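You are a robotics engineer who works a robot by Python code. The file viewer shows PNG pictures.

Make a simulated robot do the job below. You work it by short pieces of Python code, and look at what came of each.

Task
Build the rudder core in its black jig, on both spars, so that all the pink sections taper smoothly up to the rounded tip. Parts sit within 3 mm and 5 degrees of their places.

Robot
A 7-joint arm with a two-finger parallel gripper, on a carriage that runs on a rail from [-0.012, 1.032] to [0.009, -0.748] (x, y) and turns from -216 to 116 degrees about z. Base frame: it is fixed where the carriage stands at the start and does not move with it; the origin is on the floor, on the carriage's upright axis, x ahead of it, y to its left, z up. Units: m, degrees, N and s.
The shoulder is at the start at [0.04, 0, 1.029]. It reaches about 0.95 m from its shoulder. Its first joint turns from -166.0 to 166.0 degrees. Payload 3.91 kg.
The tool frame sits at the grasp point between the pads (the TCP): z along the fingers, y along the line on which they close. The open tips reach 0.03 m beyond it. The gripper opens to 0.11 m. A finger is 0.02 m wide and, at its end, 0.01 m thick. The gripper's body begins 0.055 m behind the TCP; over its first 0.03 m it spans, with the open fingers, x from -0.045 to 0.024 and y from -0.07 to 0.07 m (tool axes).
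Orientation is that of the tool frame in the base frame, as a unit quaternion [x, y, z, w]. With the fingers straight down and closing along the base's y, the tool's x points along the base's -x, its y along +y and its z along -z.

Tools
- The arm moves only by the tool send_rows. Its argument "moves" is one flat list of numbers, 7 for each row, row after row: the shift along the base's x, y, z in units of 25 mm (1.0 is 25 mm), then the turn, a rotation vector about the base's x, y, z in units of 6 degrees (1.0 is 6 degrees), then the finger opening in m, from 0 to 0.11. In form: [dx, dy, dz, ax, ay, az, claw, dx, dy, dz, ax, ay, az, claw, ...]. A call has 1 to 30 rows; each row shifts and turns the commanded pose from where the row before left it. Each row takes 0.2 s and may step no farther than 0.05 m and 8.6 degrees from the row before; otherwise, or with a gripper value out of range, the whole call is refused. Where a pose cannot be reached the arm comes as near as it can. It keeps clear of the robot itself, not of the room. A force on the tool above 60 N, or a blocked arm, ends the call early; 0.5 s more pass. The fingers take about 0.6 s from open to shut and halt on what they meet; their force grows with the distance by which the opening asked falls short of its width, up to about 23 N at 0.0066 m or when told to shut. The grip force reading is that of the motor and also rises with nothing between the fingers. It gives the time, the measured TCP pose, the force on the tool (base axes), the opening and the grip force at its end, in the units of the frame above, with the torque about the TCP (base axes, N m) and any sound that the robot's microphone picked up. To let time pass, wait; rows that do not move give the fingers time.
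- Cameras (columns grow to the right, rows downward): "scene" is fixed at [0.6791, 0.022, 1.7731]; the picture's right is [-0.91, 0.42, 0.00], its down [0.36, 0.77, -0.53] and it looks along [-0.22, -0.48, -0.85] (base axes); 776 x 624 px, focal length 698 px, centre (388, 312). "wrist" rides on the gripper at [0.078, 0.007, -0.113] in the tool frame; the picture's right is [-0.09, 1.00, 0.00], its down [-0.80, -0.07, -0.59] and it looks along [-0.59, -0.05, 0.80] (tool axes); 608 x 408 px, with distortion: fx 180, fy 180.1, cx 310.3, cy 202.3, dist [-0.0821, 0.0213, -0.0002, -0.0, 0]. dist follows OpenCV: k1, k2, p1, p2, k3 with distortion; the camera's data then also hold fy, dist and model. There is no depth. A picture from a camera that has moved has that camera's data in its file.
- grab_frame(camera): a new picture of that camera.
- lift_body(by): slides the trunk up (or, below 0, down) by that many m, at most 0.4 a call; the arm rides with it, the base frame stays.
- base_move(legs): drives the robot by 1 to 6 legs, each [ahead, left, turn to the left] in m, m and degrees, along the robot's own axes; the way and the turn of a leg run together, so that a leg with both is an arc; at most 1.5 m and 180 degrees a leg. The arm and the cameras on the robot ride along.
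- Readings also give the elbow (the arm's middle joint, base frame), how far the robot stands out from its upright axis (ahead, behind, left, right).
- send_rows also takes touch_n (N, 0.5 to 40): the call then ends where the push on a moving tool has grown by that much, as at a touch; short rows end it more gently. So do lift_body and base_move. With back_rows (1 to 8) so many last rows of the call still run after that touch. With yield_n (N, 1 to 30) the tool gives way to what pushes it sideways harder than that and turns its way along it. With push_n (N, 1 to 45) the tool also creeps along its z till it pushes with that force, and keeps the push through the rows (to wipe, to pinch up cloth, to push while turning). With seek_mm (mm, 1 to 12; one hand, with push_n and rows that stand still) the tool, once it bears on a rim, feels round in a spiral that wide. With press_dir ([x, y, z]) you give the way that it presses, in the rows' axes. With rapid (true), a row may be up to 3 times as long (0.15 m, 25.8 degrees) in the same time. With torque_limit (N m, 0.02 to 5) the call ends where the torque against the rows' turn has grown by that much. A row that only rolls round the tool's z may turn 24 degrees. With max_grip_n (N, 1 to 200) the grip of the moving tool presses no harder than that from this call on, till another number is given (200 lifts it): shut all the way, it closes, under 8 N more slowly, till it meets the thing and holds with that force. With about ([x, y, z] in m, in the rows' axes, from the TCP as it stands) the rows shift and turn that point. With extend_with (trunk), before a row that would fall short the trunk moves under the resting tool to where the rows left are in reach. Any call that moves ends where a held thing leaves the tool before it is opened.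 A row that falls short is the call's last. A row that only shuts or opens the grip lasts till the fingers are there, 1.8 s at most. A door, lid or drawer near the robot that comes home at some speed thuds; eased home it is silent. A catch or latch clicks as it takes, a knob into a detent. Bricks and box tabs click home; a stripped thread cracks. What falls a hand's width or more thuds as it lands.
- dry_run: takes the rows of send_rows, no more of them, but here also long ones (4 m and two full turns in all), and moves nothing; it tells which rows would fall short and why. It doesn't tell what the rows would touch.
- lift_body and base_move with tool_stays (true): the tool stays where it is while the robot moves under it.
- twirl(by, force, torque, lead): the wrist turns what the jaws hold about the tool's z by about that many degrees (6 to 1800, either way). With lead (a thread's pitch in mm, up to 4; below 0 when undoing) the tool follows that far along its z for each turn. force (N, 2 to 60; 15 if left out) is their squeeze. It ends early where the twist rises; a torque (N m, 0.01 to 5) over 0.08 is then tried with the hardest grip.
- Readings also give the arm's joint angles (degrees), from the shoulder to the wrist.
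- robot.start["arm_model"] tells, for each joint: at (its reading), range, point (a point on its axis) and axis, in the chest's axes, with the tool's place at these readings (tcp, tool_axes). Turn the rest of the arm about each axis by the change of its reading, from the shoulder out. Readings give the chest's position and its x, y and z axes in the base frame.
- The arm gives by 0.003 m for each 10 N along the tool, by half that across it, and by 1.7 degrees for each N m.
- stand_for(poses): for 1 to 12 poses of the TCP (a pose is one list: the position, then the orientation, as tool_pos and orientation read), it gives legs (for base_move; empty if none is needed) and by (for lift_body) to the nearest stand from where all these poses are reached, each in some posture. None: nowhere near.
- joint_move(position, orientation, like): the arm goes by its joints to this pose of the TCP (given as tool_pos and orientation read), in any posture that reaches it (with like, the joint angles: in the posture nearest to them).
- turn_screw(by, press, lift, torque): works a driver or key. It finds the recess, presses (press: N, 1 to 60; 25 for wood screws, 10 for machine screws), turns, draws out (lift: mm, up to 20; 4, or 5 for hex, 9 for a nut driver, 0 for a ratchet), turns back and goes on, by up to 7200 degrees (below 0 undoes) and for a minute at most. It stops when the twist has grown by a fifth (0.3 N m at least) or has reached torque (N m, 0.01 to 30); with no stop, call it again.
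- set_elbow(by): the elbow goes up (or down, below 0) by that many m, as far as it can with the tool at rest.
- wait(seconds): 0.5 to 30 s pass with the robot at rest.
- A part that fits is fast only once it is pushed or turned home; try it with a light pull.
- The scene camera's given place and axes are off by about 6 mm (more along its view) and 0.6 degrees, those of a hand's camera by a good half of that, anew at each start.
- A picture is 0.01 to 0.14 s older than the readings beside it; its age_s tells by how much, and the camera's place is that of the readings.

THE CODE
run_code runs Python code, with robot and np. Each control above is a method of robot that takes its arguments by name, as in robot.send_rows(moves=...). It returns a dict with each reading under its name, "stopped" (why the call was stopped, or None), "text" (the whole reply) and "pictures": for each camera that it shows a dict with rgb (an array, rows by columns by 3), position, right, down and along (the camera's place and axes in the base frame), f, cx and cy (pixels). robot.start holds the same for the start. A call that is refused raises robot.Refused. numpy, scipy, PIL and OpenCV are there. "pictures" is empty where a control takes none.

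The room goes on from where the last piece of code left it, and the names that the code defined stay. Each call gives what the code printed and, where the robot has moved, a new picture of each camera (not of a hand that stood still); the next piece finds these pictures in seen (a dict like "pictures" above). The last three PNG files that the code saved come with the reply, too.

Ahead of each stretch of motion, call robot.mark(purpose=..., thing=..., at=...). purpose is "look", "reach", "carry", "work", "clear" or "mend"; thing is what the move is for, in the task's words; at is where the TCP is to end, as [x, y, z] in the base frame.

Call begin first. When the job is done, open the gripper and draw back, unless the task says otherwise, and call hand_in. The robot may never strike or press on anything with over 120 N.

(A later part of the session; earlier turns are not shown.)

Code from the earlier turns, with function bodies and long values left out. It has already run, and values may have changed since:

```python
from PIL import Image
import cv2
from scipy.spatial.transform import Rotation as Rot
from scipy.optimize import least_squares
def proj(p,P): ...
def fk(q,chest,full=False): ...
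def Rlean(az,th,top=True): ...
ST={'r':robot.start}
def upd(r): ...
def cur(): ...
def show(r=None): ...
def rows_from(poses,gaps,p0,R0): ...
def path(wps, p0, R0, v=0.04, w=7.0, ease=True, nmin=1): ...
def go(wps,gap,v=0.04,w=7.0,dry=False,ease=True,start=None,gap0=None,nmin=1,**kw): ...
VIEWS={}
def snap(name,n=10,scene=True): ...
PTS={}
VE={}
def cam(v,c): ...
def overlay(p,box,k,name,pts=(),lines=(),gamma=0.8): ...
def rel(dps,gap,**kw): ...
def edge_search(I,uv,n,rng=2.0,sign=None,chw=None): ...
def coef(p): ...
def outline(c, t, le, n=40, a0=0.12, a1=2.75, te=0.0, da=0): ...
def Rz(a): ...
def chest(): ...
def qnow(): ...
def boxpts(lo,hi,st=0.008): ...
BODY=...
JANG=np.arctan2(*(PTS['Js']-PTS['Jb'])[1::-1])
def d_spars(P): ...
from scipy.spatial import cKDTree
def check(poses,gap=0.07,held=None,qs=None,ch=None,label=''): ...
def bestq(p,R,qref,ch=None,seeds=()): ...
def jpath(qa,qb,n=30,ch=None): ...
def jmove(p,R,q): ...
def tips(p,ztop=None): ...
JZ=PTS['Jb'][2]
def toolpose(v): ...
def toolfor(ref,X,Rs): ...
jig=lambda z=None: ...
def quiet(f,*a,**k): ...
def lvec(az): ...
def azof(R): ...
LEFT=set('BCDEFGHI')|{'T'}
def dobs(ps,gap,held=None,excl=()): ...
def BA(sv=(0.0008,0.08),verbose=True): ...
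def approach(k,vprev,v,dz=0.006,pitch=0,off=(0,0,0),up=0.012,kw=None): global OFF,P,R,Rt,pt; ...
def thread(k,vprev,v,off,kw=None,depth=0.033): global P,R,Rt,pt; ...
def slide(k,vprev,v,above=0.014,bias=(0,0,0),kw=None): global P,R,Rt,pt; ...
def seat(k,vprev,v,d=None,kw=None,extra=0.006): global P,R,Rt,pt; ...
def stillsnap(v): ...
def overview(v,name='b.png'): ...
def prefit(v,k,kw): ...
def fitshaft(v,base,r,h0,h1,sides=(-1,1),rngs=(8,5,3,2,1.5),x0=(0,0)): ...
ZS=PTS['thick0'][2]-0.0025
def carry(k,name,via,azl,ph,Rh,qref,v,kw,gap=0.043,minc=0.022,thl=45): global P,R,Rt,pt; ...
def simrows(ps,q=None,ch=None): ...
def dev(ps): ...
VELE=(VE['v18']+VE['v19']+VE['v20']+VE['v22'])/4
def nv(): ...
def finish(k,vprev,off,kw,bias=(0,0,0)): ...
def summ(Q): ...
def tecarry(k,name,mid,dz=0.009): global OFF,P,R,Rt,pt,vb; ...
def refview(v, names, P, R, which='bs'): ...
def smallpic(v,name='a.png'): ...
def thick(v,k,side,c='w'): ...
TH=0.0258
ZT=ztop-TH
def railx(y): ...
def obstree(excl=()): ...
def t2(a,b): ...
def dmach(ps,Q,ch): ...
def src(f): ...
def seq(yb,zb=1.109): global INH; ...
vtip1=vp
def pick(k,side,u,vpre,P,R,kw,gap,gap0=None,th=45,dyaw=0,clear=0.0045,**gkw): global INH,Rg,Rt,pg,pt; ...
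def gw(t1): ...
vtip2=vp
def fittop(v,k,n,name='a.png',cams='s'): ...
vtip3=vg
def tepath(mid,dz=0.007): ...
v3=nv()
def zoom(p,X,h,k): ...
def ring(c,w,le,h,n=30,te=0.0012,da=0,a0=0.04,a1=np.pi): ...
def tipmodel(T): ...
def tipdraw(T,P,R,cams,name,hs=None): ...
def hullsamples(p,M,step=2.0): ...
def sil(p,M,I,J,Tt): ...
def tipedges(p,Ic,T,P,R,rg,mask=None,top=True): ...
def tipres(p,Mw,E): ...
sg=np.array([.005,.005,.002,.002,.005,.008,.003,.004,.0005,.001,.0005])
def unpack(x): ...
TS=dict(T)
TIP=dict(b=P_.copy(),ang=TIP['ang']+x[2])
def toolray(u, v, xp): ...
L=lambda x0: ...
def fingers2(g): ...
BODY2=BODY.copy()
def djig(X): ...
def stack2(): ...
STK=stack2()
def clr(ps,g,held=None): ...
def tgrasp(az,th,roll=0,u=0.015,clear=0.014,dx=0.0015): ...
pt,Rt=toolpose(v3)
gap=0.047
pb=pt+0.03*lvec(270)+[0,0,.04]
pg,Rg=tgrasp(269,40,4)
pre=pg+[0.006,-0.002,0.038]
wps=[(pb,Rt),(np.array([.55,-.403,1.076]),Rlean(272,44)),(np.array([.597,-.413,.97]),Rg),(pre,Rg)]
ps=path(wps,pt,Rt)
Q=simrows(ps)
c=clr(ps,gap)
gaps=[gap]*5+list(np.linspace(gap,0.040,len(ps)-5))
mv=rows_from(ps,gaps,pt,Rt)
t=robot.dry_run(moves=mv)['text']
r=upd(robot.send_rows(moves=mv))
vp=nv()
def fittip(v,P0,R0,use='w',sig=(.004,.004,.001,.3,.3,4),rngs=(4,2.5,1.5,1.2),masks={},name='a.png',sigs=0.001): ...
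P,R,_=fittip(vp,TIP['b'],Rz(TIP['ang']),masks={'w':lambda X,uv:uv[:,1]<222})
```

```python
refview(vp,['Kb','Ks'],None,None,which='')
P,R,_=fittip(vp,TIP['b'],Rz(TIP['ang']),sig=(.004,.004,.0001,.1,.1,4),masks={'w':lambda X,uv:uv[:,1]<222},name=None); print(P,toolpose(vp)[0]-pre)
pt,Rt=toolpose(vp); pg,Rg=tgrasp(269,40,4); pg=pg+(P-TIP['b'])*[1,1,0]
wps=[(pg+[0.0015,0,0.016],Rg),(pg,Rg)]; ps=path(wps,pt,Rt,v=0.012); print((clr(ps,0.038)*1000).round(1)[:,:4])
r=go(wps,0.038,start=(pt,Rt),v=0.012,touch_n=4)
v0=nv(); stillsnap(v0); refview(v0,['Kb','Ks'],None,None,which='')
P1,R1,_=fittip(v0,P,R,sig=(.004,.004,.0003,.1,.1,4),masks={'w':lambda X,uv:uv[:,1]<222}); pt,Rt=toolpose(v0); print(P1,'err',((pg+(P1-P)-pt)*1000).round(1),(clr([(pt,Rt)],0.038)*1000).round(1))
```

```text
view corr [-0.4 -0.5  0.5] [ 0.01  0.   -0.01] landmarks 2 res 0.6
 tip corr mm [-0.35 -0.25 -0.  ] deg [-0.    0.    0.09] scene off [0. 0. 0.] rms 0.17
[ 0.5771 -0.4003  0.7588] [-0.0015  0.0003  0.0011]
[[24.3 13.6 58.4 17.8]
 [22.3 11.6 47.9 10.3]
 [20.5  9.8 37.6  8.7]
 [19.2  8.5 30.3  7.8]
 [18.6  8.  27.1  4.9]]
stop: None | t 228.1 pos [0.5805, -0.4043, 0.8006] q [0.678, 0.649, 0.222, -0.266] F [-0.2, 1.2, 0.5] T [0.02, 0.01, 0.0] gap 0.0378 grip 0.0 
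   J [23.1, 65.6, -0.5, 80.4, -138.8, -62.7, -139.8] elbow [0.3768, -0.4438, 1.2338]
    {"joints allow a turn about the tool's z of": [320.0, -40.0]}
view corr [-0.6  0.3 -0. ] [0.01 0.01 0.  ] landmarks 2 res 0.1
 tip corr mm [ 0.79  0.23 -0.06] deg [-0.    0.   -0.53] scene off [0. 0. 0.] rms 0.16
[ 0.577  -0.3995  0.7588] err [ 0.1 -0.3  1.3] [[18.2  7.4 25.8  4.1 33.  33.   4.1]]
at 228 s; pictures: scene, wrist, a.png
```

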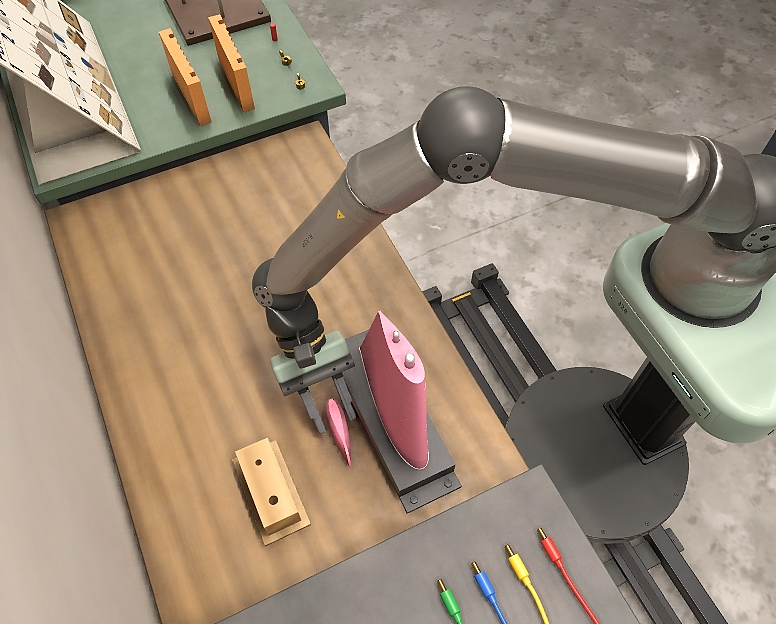

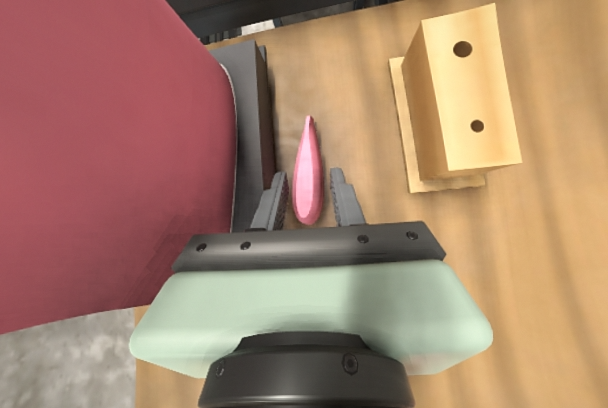

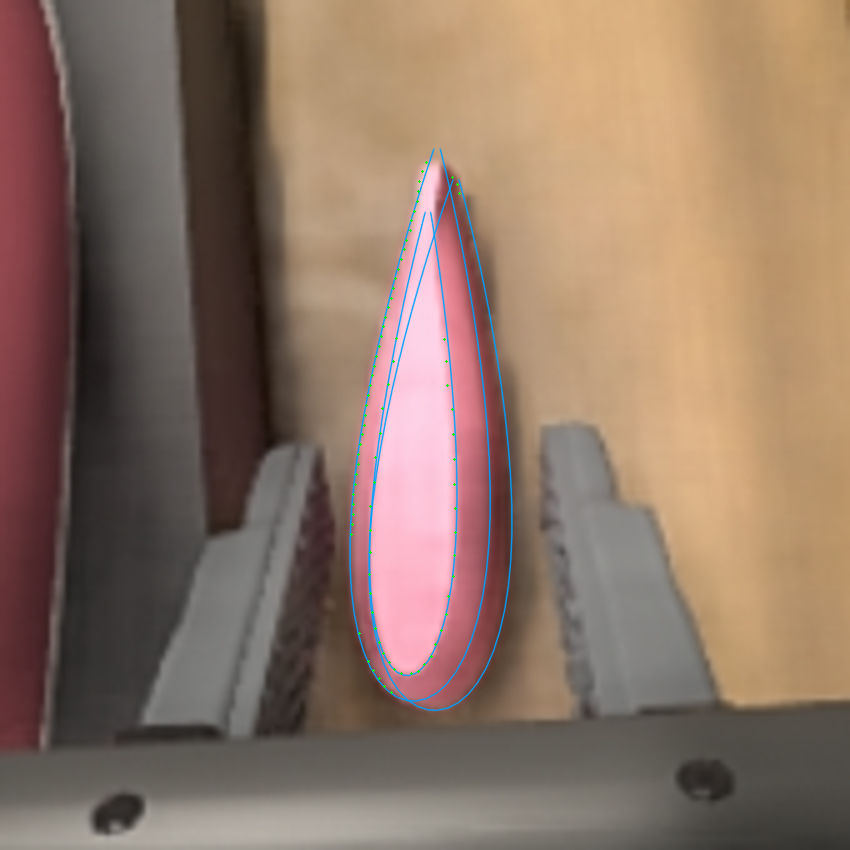

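```python
def tipedges(p,Ic,T,P,R,rg,mask=None,top=True):
    M=tipmodel(T); I,J,Tt=hullsamples(p,M@R.T+P); X,uv,n=sil(p,M@R.T+P,I,J,Tt)
    o,st=edge_search(Ic,uv,n,rg,chw=(-.7,1.4,-.7)); o2,st2=edge_search(Ic,uv,n,rg,chw=(-.8,0,0)); use2=(st2>70)&(st<20); o=np.where(use2,o2,o); st=np.where(use2,st2,st)
    Xl=(X-P)@R; w=(st>8)*np.clip(st/22,0,1)*(1 if mask is None else mask(Xl,uv))
    E=[(I,J,Tt,uv+o[:,None]*n,n,w)]
    if top:
        I=np.r_[120:149,150:179]; J=I+1; Tt=np.full(len(I),.5); Mw=M@R.T+P
        X=(Mw[I]+Mw[J])/2; uv=proj(p,X); t=proj(p,Mw[J])-proj(p,Mw[I]); t/=np.linalg.norm(t,axis=1,keepdims=True); n=np.stack([t[:,1],-t[:,0]],1); n*=np.sign(((uv-proj(p,Mw[120:]).mean(0))*n).sum(1))[:,None]
        o,st=edge_search(Ic,uv,n,min(rg,2.5),chw=(0,-.5,-.5)); Xl=(X-P)@R
        E.append((I,J,Tt,uv+o[:,None]*n,n,(st>10)*np.clip(st/30,0,1)*(Xl[:,0]<0.045)*(1 if mask is None else mask(Xl,uv))))
    return E
TVN=[(vtip1,'w'),(vtip2,'w'),(vtip3,'w'),(v0,'s'),(vp,'w'),(v0,'w'),('v24','w'),('v23','w'),('v43','w')]
CT=[cam(*a) for a in TVN]; IC=[coef(p) for p in CT]
keys=['h1','c1','w1','le1','h2','c2','w2','le2','te','c0','w0']; T0=dict(TS); b0=TIP['b'].copy(); a0_=TIP['ang']
def unpack(x):
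    T=dict(T0); T.update({k:T0[k]+x[3+i] for i,k in enumerate(keys)}); return T,b0+[x[0],x[1],0],Rz(a0_+x[2]),x[14:].reshape(-1,3)
x=np.zeros(14+3*len(CT))
for rg in (3,2,1.5,1.2):
    T,P_,R_,dv=unpack(x); Es=[tipedges(p,Ic,T,P_+d,R_,rg) for p,Ic,d in zip(CT,IC,dv)]
    def f(x):
        T,P_,R_,dv=unpack(x); M=tipmodel(T)@R_.T+P_
        return np.concatenate([tipres(p,M+d,E) for p,d,E in zip(CT,dv,Es)]+[x[3:14]/sg*2,x[14:]/0.0008*3])
    s=least_squares(f,x,loss='cauchy',f_scale=1.5,x_scale=.001); x=s.x
T,P_,R_,dv=unpack(x); print({k:round(float(v)*1000,1) for k,v in T.items()},P_,np.degrees(a0_+x[2]),(dv*1000).round(1).tolist(),0.3*np.sqrt(np.mean(s.fun**2)))
TS=dict(T); tipdraw(T,P_,R_,[dict(p,position=p['position']-d) for p,d in zip(CT,dv)],'b.png')
P1=P_+dv[5]; R1=R_
rel([(0,0,0)],0.0)
if ST['r']['grip_force']<10: rel([(0,0,0)],0.0)
v1=nv(); snap(v1); VE[v1]=VE[v0].copy(); refview(v1,['Kb','Ks'],None,None,which='')
P,R,so=fittip(v1,P1,R1,use='ws',sig=(.003,.003,.001,3,3,5),rngs=(5,3,2,1.5,1.2),masks={'w':lambda X,uv:uv[:,1]<224}); pt,Rt=toolpose(v1)
INH=(Rt.T@(P-pt),Rt.T@R); print(P,INH)
```

```text
{'h1': 29.0, 'c1': 98.8, 'w1': 23.8, 'le1': 24.3, 'h2': 34.0, 'c2': 80.0, 'w2': 14.4, 'le2': 19.9, 'te': -0.0, 'c0': 110.5, 'w0': 28.5, 'le0': 27.8} [ 0.5767 -0.3994  0.7588] 83.25018828316954 [[-0.4, -1.0, 0.8], [1.2, -0.6, -0.1], [1.4, -0.1, 0.3], [0.4, 0.1, -0.2], [-0.2, 0.1, -4.1], [-0.2, 0.0, -3.7], [0.1, -0.0, 0.2], [0.4, -0.0, 0.0], [-0.2, 0.2, -0.1]] 0.27197698822270555
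stop: None | t 228.9 pos [0.5806, -0.4043, 0.8007] q [0.678, 0.649, 0.222, -0.266] F [0.4, 0.5, 0.7] T [0.01, -0.05, 0.01] gap 0.0274 grip 15.7 
   J [23.1, 65.6, -0.5, 80.4, -138.8, -62.7, -139.8] elbow [0.3768, -0.4438, 1.2338]
    {'mean force': [-0.17, 0.0, 0.11], "joints allow a turn about the tool's z of": [320.0, -40.0]}
view corr [-0.7  0.4  0.1] [0.02 0.01 0.  ] landmarks 2 res 0.2
 tip corr mm [ 0.13 -1.72  0.16] deg [0.91 0.48 1.51] scene off [ 0.1 -1.1 -0. ] rms 0.26
[ 0.5783 -0.3995  0.7553] (array([-0.0263,  0.0001,  0.0374]), array([[ 0.7567,  0.0204,  0.6535],
       [ 0.0742, -0.9957, -0.0549],
       [ 0.6496,  0.09  , -0.7549]]))
at 229 s; pictures: scene, wrist, b.png, a.png
```

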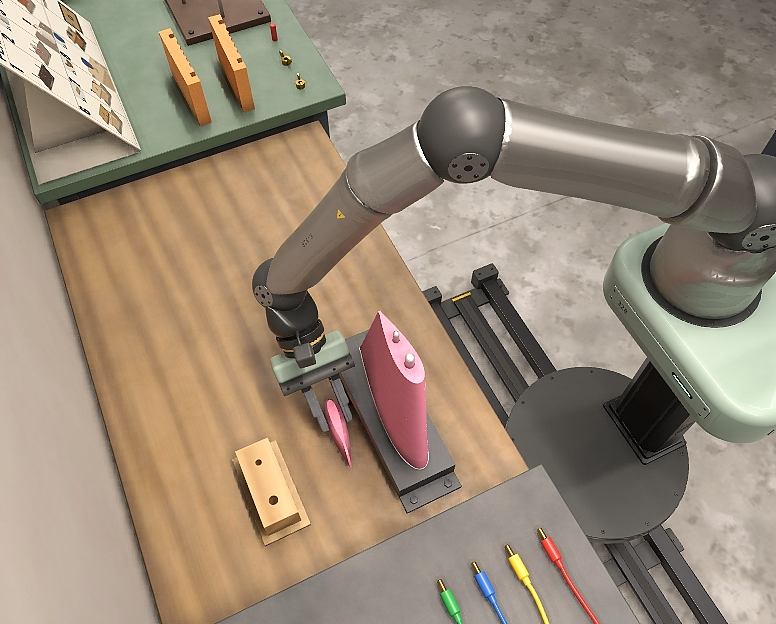

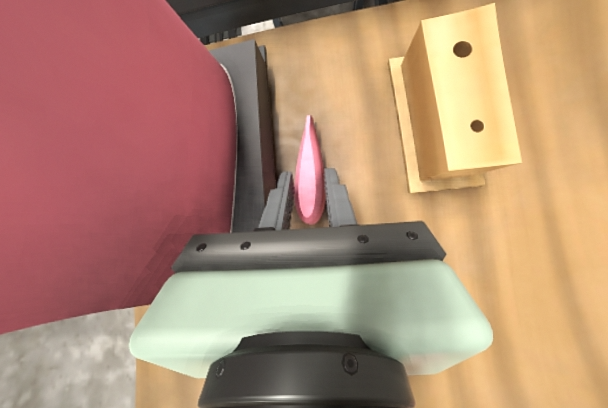

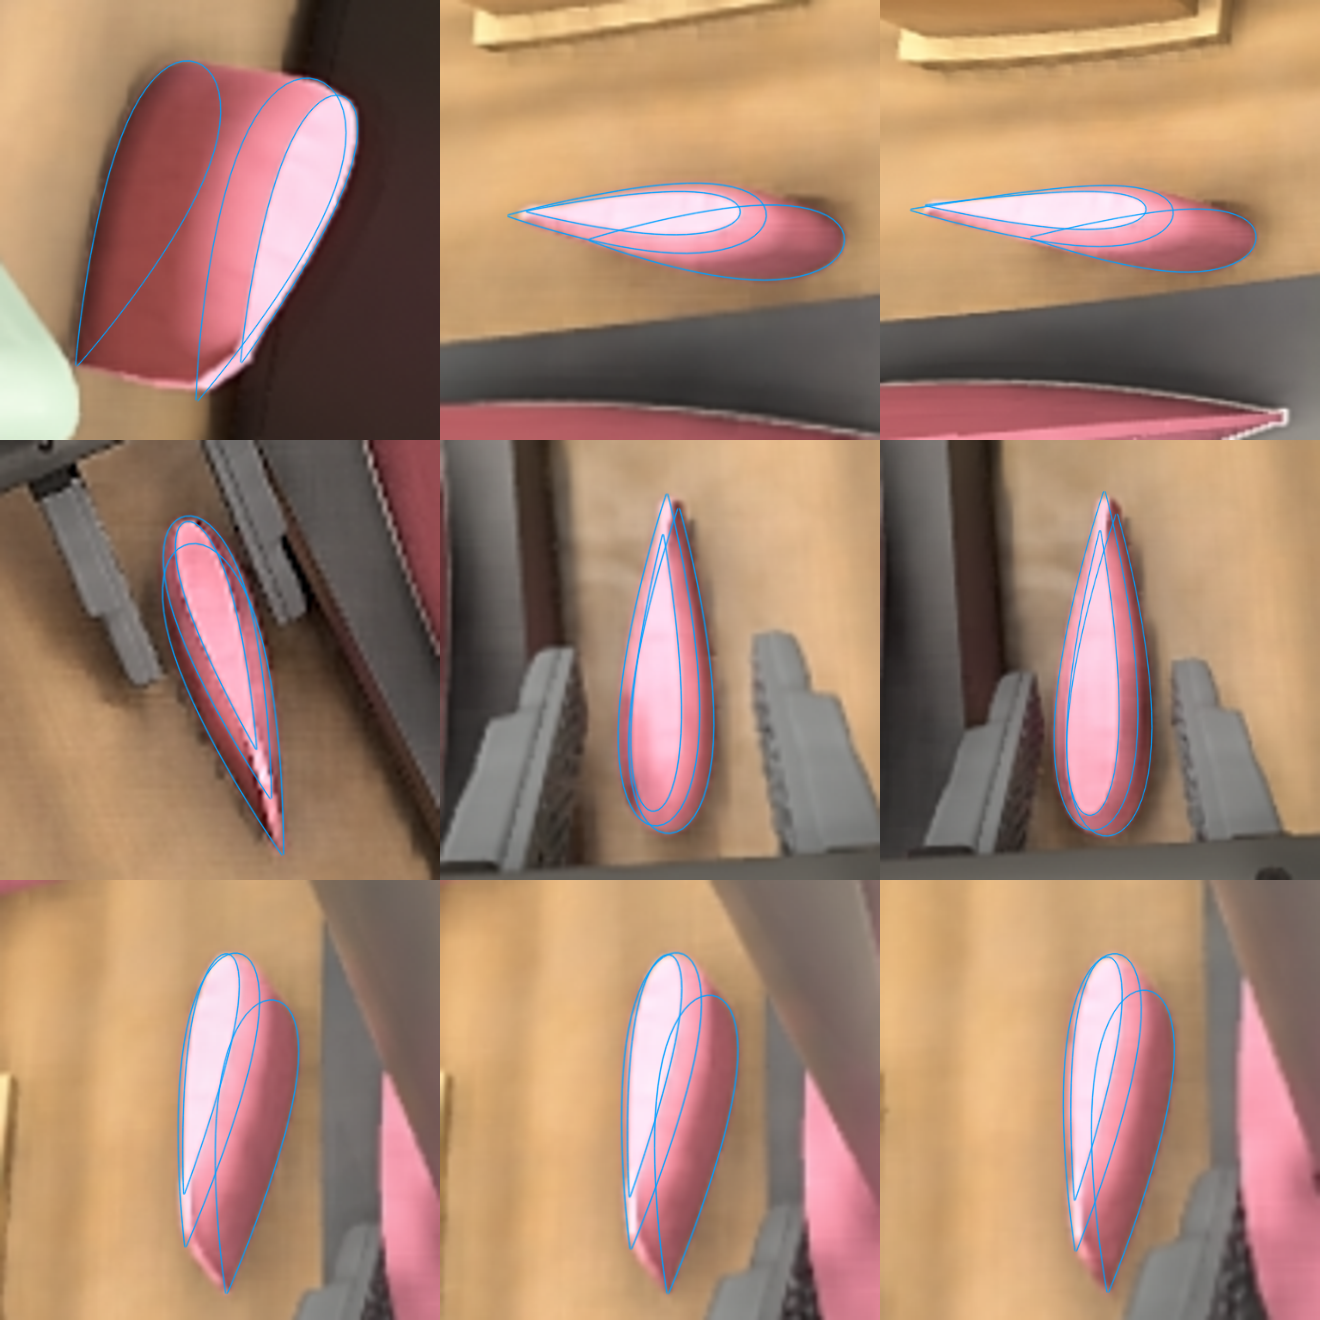

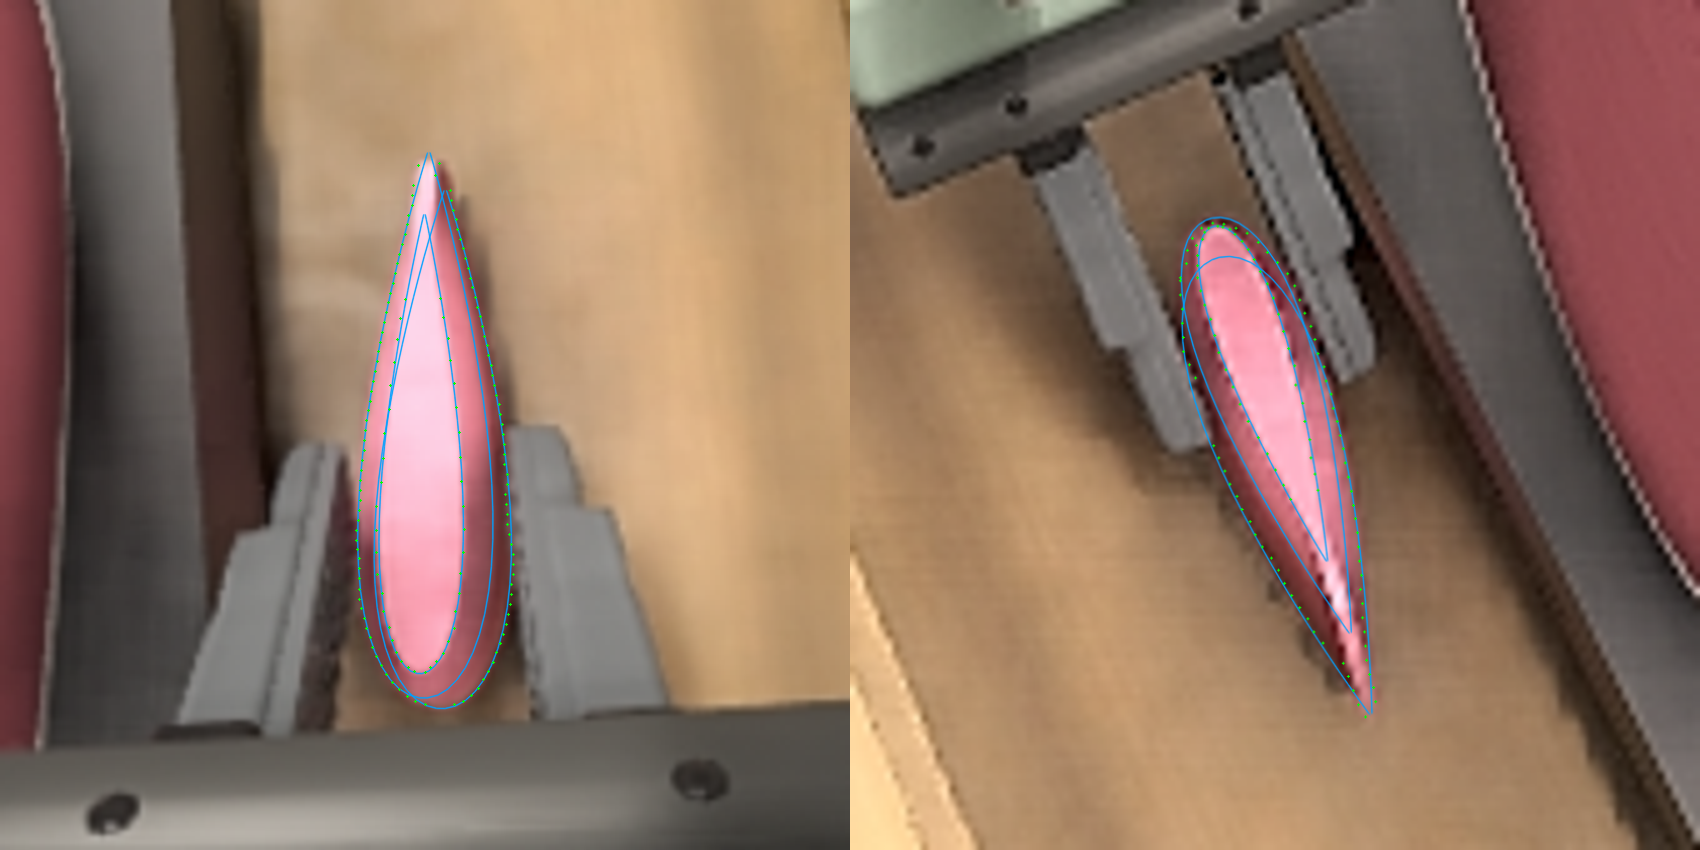

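```python
def ring(c,w,le,h,n=30,te=0.0012,da=0,a0=0.04,a1=np.pi):
    O=outline(c,(w-2*te*0.3)/c,le,n=n,a0=a0,a1=a1,te=te,da=da); O[:,2]=h; return O
T0=dict(TS,h1=.026,c1=.098,te=.0008,c0=.111,w0=.0295); sg=np.array([.002,.003,.002,.002,.002,.004,.003,.003,.0002,.0005,.0003])
keys=['h1','c1','w1','le1','h2','c2','w2','le2','te','c0','w0']
x=np.zeros(14+3*len(CT)); sv=np.tile([.0008,.0008,.0002],len(CT))
for rg in (3,2,1.5,1.2):
    T,P_,R_,dv=unpack(x); Es=[tipedges(p,Ic,T,P_+d,R_,rg) for p,Ic,d in zip(CT,IC,dv)]
    def f(x):
        T,P_,R_,dv=unpack(x); M=tipmodel(T)@R_.T+P_
        return np.concatenate([tipres(p,M+d,E) for p,d,E in zip(CT,dv,Es)]+[x[3:14]/sg*2])
    # priors on the view offsets stay quadratic
    def g(x):
        r=f(x); return np.r_[np.sign(r)*1.5*np.sqrt(np.log1p((r/1.5)**2)),x[14:]/sv*2]
    s=least_squares(g,x,x_scale=.001); x=s.x
T,P_,R_,dv=unpack(x); print({k:round(float(v)*1000,1) for k,v in T.items()},P_,np.degrees(a0_+x[2]),(dv*1000).round(1).tolist(),0.3*np.sqrt(np.mean(s.fun**2)))
TS=dict(T); tipdraw(T,P_,R_,[dict(p,position=p['position']-d) for p,d in zip(CT,dv)],'b.png')
P1=P_+dv[5]*[1,1,0]; R1=R_
P,R,so=fittip(v1,P1,R1,use='ws',sig=(.003,.003,.00003,3,1,5),rngs=(5,3,2,1.5,1.2),masks={'w':lambda X,uv:uv[:,1]<224}); pt,Rt=toolpose(v1)
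INH=(Rt.T@(P-pt),Rt.T@R); print(P,INH)
```

```text
{'h1': 30.0, 'c1': 97.6, 'w1': 23.0, 'le1': 24.1, 'h2': 34.3, 'c2': 81.6, 'w2': 14.4, 'le2': 20.1, 'te': -0.8, 'c0': 110.8, 'w0': 28.4, 'le0': 27.8} [ 0.577  -0.3993  0.7588] 83.32830181800603 [[-1.1, -1.1, 0.1], [0.8, -0.7, 0.0], [1.0, 0.1, 0.2], [0.1, 0.5, -0.0], [0.0, 0.1, -0.1], [0.1, 0.1, -0.2], [-0.3, 0.2, 0.0], [-0.0, 0.3, -0.0], [-0.6, 0.6, -0.0]] 0.19759534610752083
 tip corr mm [ 0.19 -1.45 -0.  ] deg [1.25 0.67 1.44] scene off [-0.   0.4 -0.2] rms 0.25
[ 0.5786 -0.3992  0.7588] (array([-0.0238,  0.0002,  0.0349]), array([[ 0.7545,  0.0241,  0.6558],
       [ 0.0741, -0.9961, -0.0487],
       [ 0.6521,  0.0853, -0.7533]]))
at 229 s; pictures: b.png, a.png
```

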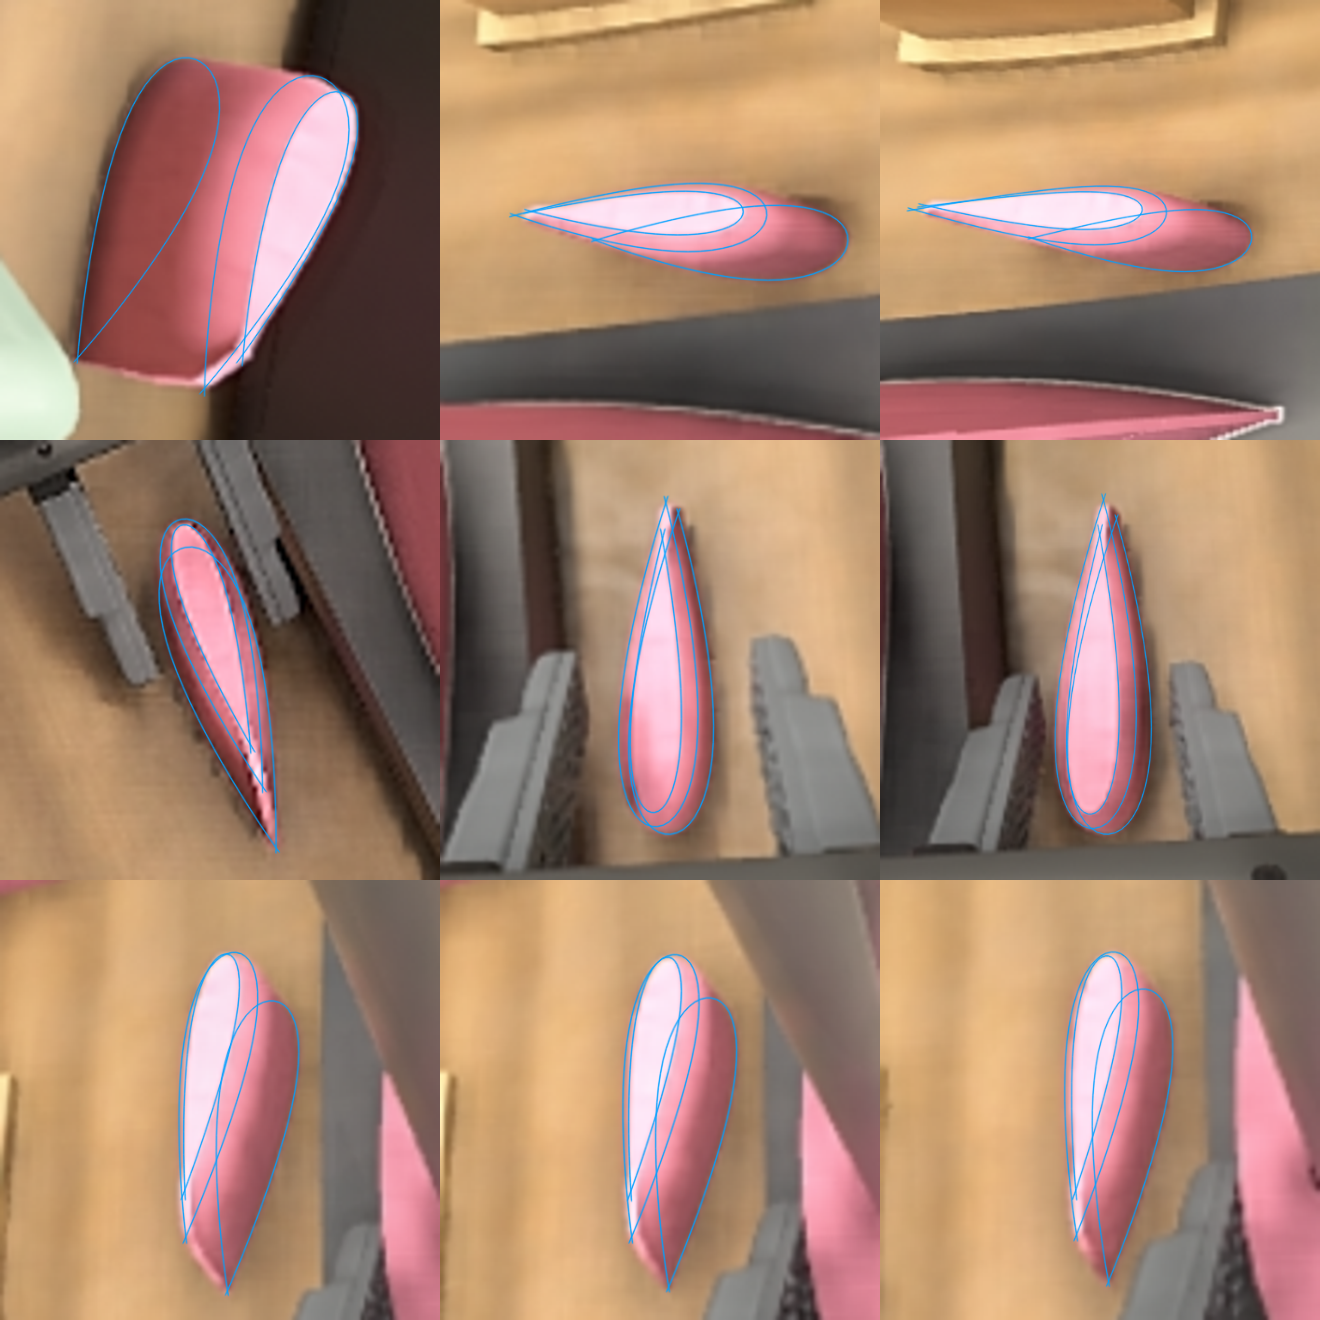

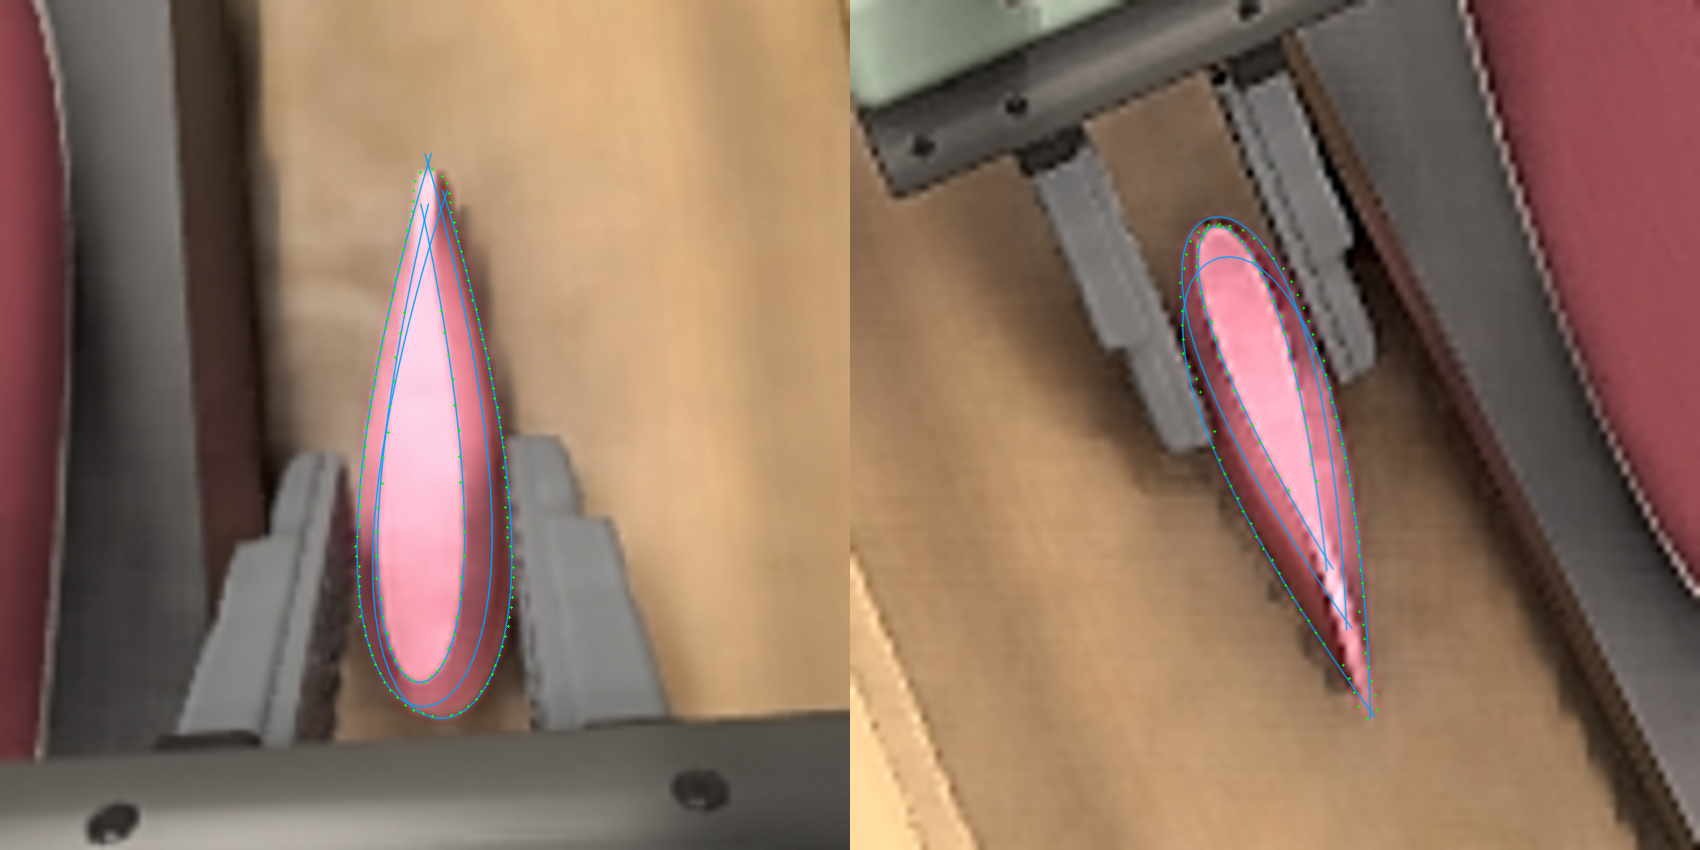

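```python
INHT=INH; tp=tips(VIEWS[v0]['s']); print(((tp-jig(ZS))*1000).round(1))
HB=np.array([-.0003,0,0]); HS=HB+[.036,0,0]
def tippose(dz,off=(0,0,0)):
    yaw=np.arctan2(*(tp[1]-tp[0])[1::-1]); return toolfor((HB+HS)/2,tp.mean(0)+[0,0,dz]-np.array(off),Rz(yaw))
held=tipmodel(TS)@INH[1].T+INH[0]
pp,Rp=tippose(0.009); print(pp,azof(Rp),bestq(pp,Rp,np.array([-15,25,0,100,-45,60,-60.])))
def tw(t1): return [(pt+[0.006,0,.035],Rt),(np.array([.61,-.40,.97]),Rz(np.radians(-10))@Rt),(np.array([.625,-.375,1.075]),Rlean(215,t1-2)),(np.array([.605,-.335,1.10]),Rlean(160,t1)),(np.array([.535,-.305,1.118]),Rz(np.radians(16))@Rp),(pp+[0.004,0,.018],Rz(np.radians(1.5))@Rp),(pp,Rp)]
for t1 in (36,40,42,44,45,46,47,48,50):
    ps=path(tw(t1),pt,Rt); mv=rows_from(ps,[0.0]*len(ps),pt,Rt); Q=simrows(ps); o,_=quiet(check,ps,.03,held,qs=Q); c=clr(ps[:-2],.028,held)
    r=robot.dry_run(moves=mv[:210]); print(t1,len(ps),summ(Q),(c.min(0)*1000).round(0),o[:,3].min().round(3),'|',r['text'][:60].replace('\n',' '))
```

```text
[[ 0.1  0.1  0. ]
 [ 0.7 -0.5  0. ]]
[ 0.4947 -0.3125  1.0932] 98.9324833530571 (array([-16.0707,  18.2277,  -0.2525, 113.8555, -46.7692,  63.466 , -51.2202]), np.float64(0.00047125547251278217))
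36 29 end [ -74.   64.  -93.  114. -149.  -54.   60.] maxstep 13 J3 -94..0 J5 -151..-128 J6 -68..-17 J7 -138..60 [23. 12. 44. 16. 42. 30. 25.] 0.059 | every row is in reach
40 29 end [ -74.   68.  -96.  114. -143.  -57.   55.] maxstep 15 J3 -97..0 J5 -143..-121 J6 -68..-11 J7 -138..55 [23. 12. 44. 16. 42. 30. 25.] 0.059 | every row is in reach
42 29 end [ -74.   71.  -98.  114. -140.  -59.   53.] maxstep 16 J3 -99..0 J5 -140..-116 J6 -68..-8 J7 -138..52 [23. 12. 44. 16. 42. 30. 25.] 0.059 | every row is in reach
44 29 end [ -73.   74. -100.  114. -136.  -61.   50.] maxstep 20 J3 -101..0 J5 -139..-109 J6 -68..-5 J7 -138..49 [23. 12. 44. 16. 42. 30. 25.] 0.059 | every row is in reach
45 29 end [ -73.   76. -101.  114. -134.  -63.   48.] maxstep 24 J3 -102..0 J5 -139..-103 J6 -68..-3 J7 -138..48 [23. 12. 44. 16. 42. 30. 25.] 0.059 | every row is in reach
46 29 end [-21.  18.  -5. 114. -45.  62. -52.] maxstep 11 J3 -9..0 J5 -139..-45 J6 -68..63 J7 -138..-52 [23. 12. 44. 16. 42. 30. 25.] 0.059 | every row is in reach
47 29 end [-65.  31. -62. 114. -18.  50. -76.] maxstep 20 J3 -62..0 J5 -139..-18 J6 -68..51 J7 -138..-75 [23. 12. 44. 16. 42. 30. 25.] 0.059 | every row is in reach
48 29 end [-70.  39. -72. 114.  -6.  48. -87.] maxstep 20 J3 -73..1 J5 -139..-5 J6 -68..49 J7 -138..-86 [23. 12. 45. 16. 42. 30. 25.] 0.059 | every row is in reach
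50 29 end [ -74.   49.  -82.  114.   11.   49. -102.] maxstep 21 J3 -83..2 J5 -139..11 J6 -68..49 J7 -145..-101 [23. 12. 45. 16. 42. 30. 25.] 0.059 | every row is in reach
at 229 s; pictures: scene, wrist
```

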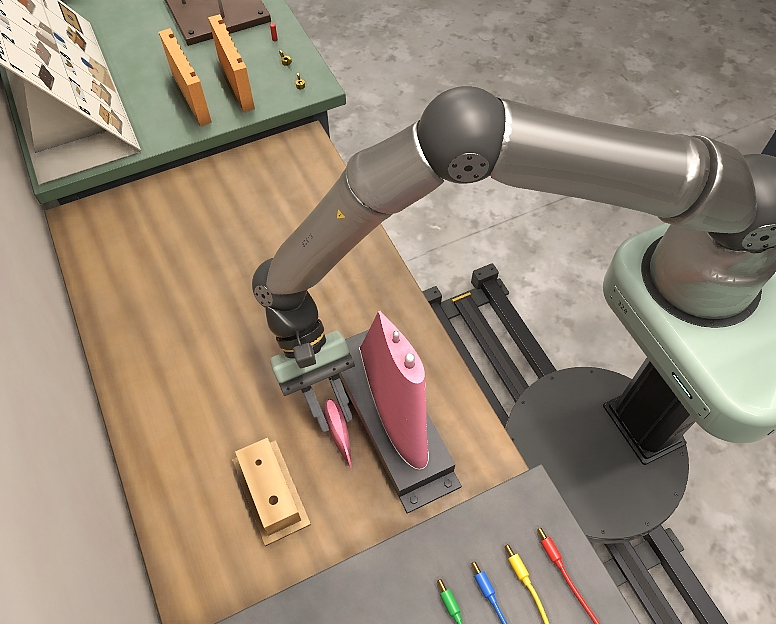

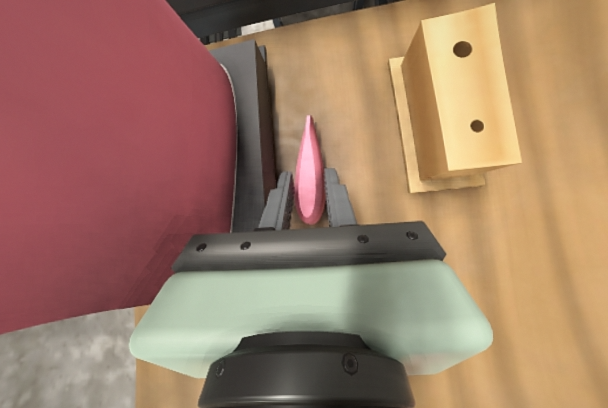

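```python
wl=[(pt+[0.006,0,.035],Rt),(np.array([.606,-.40,.96]),Rz(np.radians(-8))@Rt),(np.array([.60,-.385,1.085]),Rlean(238,42))]
ps=path(wl,pt,Rt); Q=simrows(ps); c=clr(ps,.028,held); o,_=quiet(check,ps,.03,held,qs=Q); print(summ(Q),(c.min(0)*1000).round(0),o[:,3].min().round(3))
ph,Rh=tippose(0.045); qp,e=bestq(ph,Rh,np.array([-15,18,0,114,-47,63,-52.]))
ps2,qs=jpath(Q[-1],qp,40); c2=clr(ps2,.028,held); o2,_=quiet(check,ps2,.03,held,qs=qs); print(qp.round(),e,(c2.min(0)*1000).round(0),o2[:,3].min().round(3),-o2[:,7].min().round(3),dev(ps2))
assert c[:,0].min()>0.018 and c2[:,[0,4,5]].min()>0.03
pe,Re=toolfor(HB,np.r_[PTS['Jb'][:2],JZ+9*TH],Rz(JANG))
robot.mark(purpose='carry',thing='rounded tip',at=pe.tolist())
r=go(wl,0.0,start=(pt,Rt)); assert not r['stopped']; LEFT.discard('T')
va=nv(); snap(va); pt,Rt=toolpose(va)
P,R,so=fittip(va,pt+Rt@INH[0],Rt@INH[1],use='ws',sig=(.002,.002,.0003,2,2,3),rngs=(3,2,1.5,1.2),masks={'w':lambda X,uv:uv[:,1]<224},sigs=0.002)
INH=(Rt.T@(P-pt),Rt.T@R); print(INH[0])
```

```text
end [  20.   29.   -3.   99. -127.  -58. -113.] maxstep 6 J3 -3..0 J5 -139..-126 J6 -69..-58 J7 -138..-112 [23. 13. 47. 16. 43. 54. 25.] 0.059
[-16.  15.   0. 112. -45.  67. -55.] 0.00012332571277265744 [ 83.  84. 300. 265.  55.  43. 251.] 0.162 0.791 (np.float64(0.11145638518989333), np.float64(0.14650559761037377))
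stop: None | t 231.0 pos [0.5999, -0.3869, 1.0845] q [0.817, 0.453, 0.31, -0.177] F [0.2, 0.1, 0.2] T [-0.02, -0.03, -0.01] gap 0.0271 grip 15.6 
   J [20.1, 28.8, -3.2, 98.6, -127.2, -58.7, -112.1] elbow [0.2447, -0.3764, 1.4258]
    {"joints allow a turn about the tool's z of": [290.0, -80.0]}
 tip corr mm [ 0.54 -0.05 -0.04] deg [ 0.16 -0.83  0.17] scene off [-0.1  1.1 -0.3] rms 0.21
[-0.0234  0.0003  0.0353]
at 231 s; pictures: scene, wrist, a.png
```

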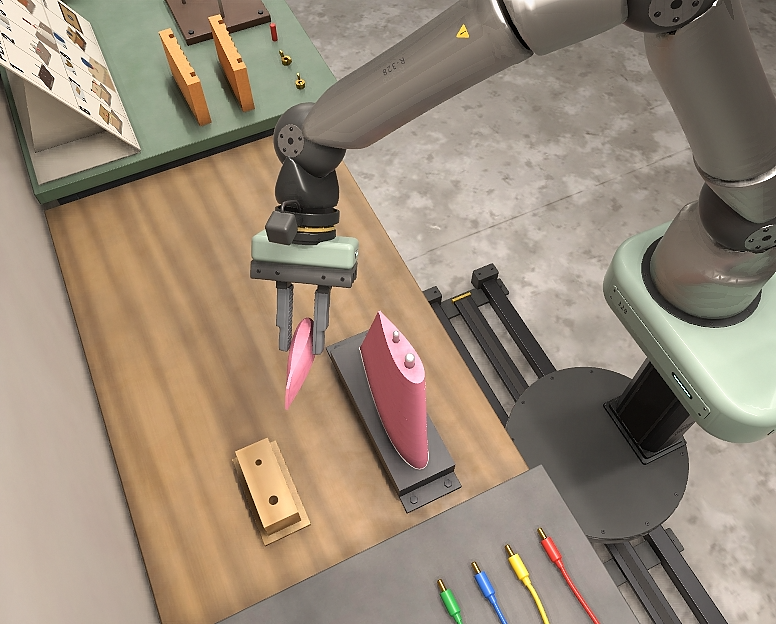

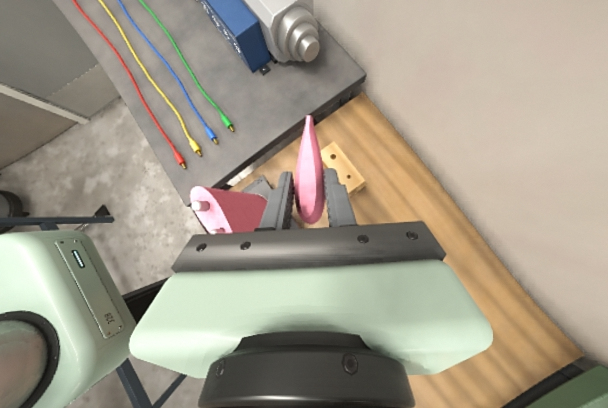

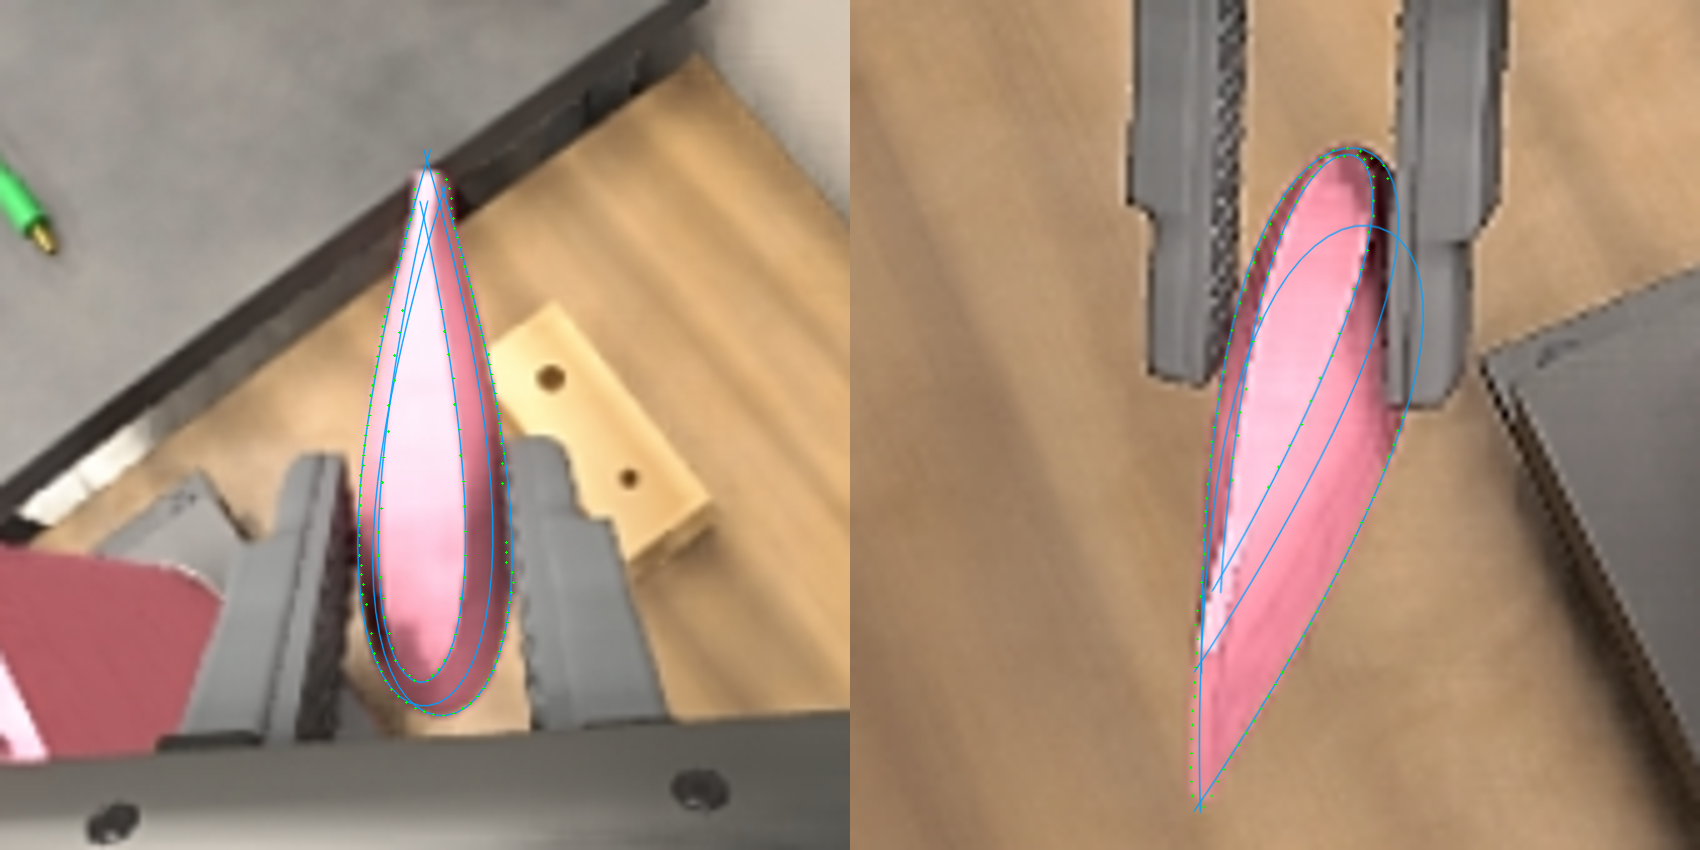

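```python
held=tipmodel(TS)@INH[1].T+INH[0]
ph,Rh=tippose(0.040); qp,e=bestq(ph,Rh,np.array([-15,18,0,114,-47,63,-52.]))
ps2,qs=jpath(qnow(),qp,40); c2=clr(ps2,.028,held); print(qp.round(),(c2.min(0)*1000).round(0)); assert c2[:,[0,4,5]].min()>0.028
try:
    jmove(ph,Rh,qp); ok=True
except robot.Refused as e: print('refused',e); ok=False
if ok:
    vb=nv(); snap(vb); VE[vb]=VELE.copy(); refview(vb,['Kb','Ks'],None,None,which=''); pt,Rt=toolpose(vb)
    P,R,so=fittip(vb,pt+Rt@INH[0],Rt@INH[1],use='ws',sig=(.002,.002,.0003,1,1,2),rngs=(3,2,1.5,1.2),masks={'w':lambda X,uv:uv[:,1]<224},sigs=0.002)
    print(((P+R@HB-tp[0])*1000).round(1),((P+R@HS-tp[1])*1000).round(1))
```

```text
[-15.  15.   0. 112. -44.  67. -55.] [ 84.  85. 301. 266.  51.  38. 251.]
refused it found no way there; nothing moved
at 231 s; pictures: scene, wrist
```

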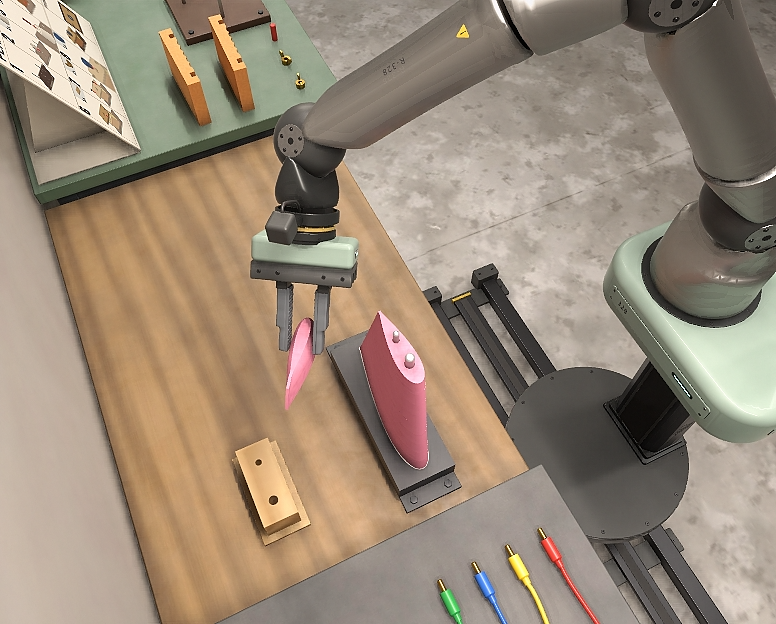

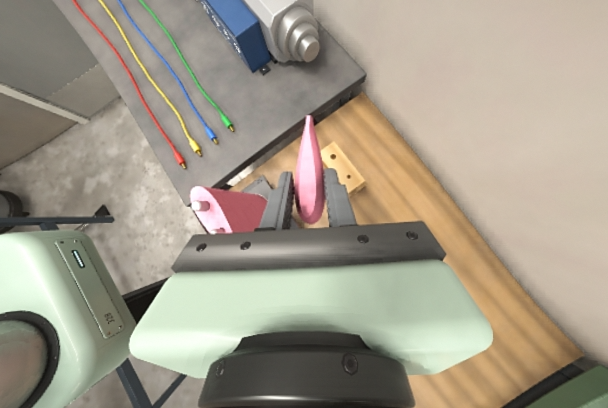

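```python
pp,Rp=tippose(0.009); p0,R0=cur(); q0=qnow(); pf,Rf=fk(q0,chest())
def tw(ta,tb): return [(np.array([.598,-.36,1.097]),Rlean(200,ta)),(np.array([.578,-.332,1.108]),Rlean(160,tb)),(np.array([.525,-.312,1.118]),Rz(np.radians(16))@Rp),(pp+[0.003,0,.018],Rz(np.radians(1.5))@Rp),(pp,Rp)]
def endq(ta,tb):
    ps=path(tw(ta,tb),pt,Rt); ps=[(p-pt+pf,R_@Rt.T@Rf) for p,R_ in ps]; Q=simrows(ps); return Q
for df in (0,8,16,24):
    row=[]
    for m in np.arange(41,45.1,0.4):
        Q=endq(m-df/2,m+df/2); row.append('%.1f:%d/%d'%(m,Q[-1,2],Q[-1,5]))
    print(df,' '.join(row))
```

```text
0 41.0:-95/-57 41.4:-96/-58 41.8:-97/-58 42.2:-97/-59 42.6:-98/-59 43.0:-98/-60 43.4:-99/-61 43.8:-100/-61 44.2:-100/-62 44.6:-101/-63 45.0:-5/62
8 41.0:-98/-59 41.4:-98/-60 41.8:-99/-61 42.2:-100/-61 42.6:-100/-62 43.0:-101/-63 43.4:-102/-64 43.8:-38/55 44.2:-6/62 44.6:11/65 45.0:17/67
16 41.0:-101/-63 41.4:-102/-64 41.8:-103/-65 42.2:-43/54 42.6:-28/57 43.0:-15/60 43.4:-2/62 43.8:8/64 44.2:17/67 44.6:25/68 45.0:31/70
24 41.0:-36/56 41.4:-26/58 41.8:-18/59 42.2:-10/61 42.6:-2/62 43.0:4/64 43.4:12/65 43.8:18/67 44.2:25/68 44.6:30/70 45.0:36/71
at 231 s; pictures: none, as the robot has not moved
```

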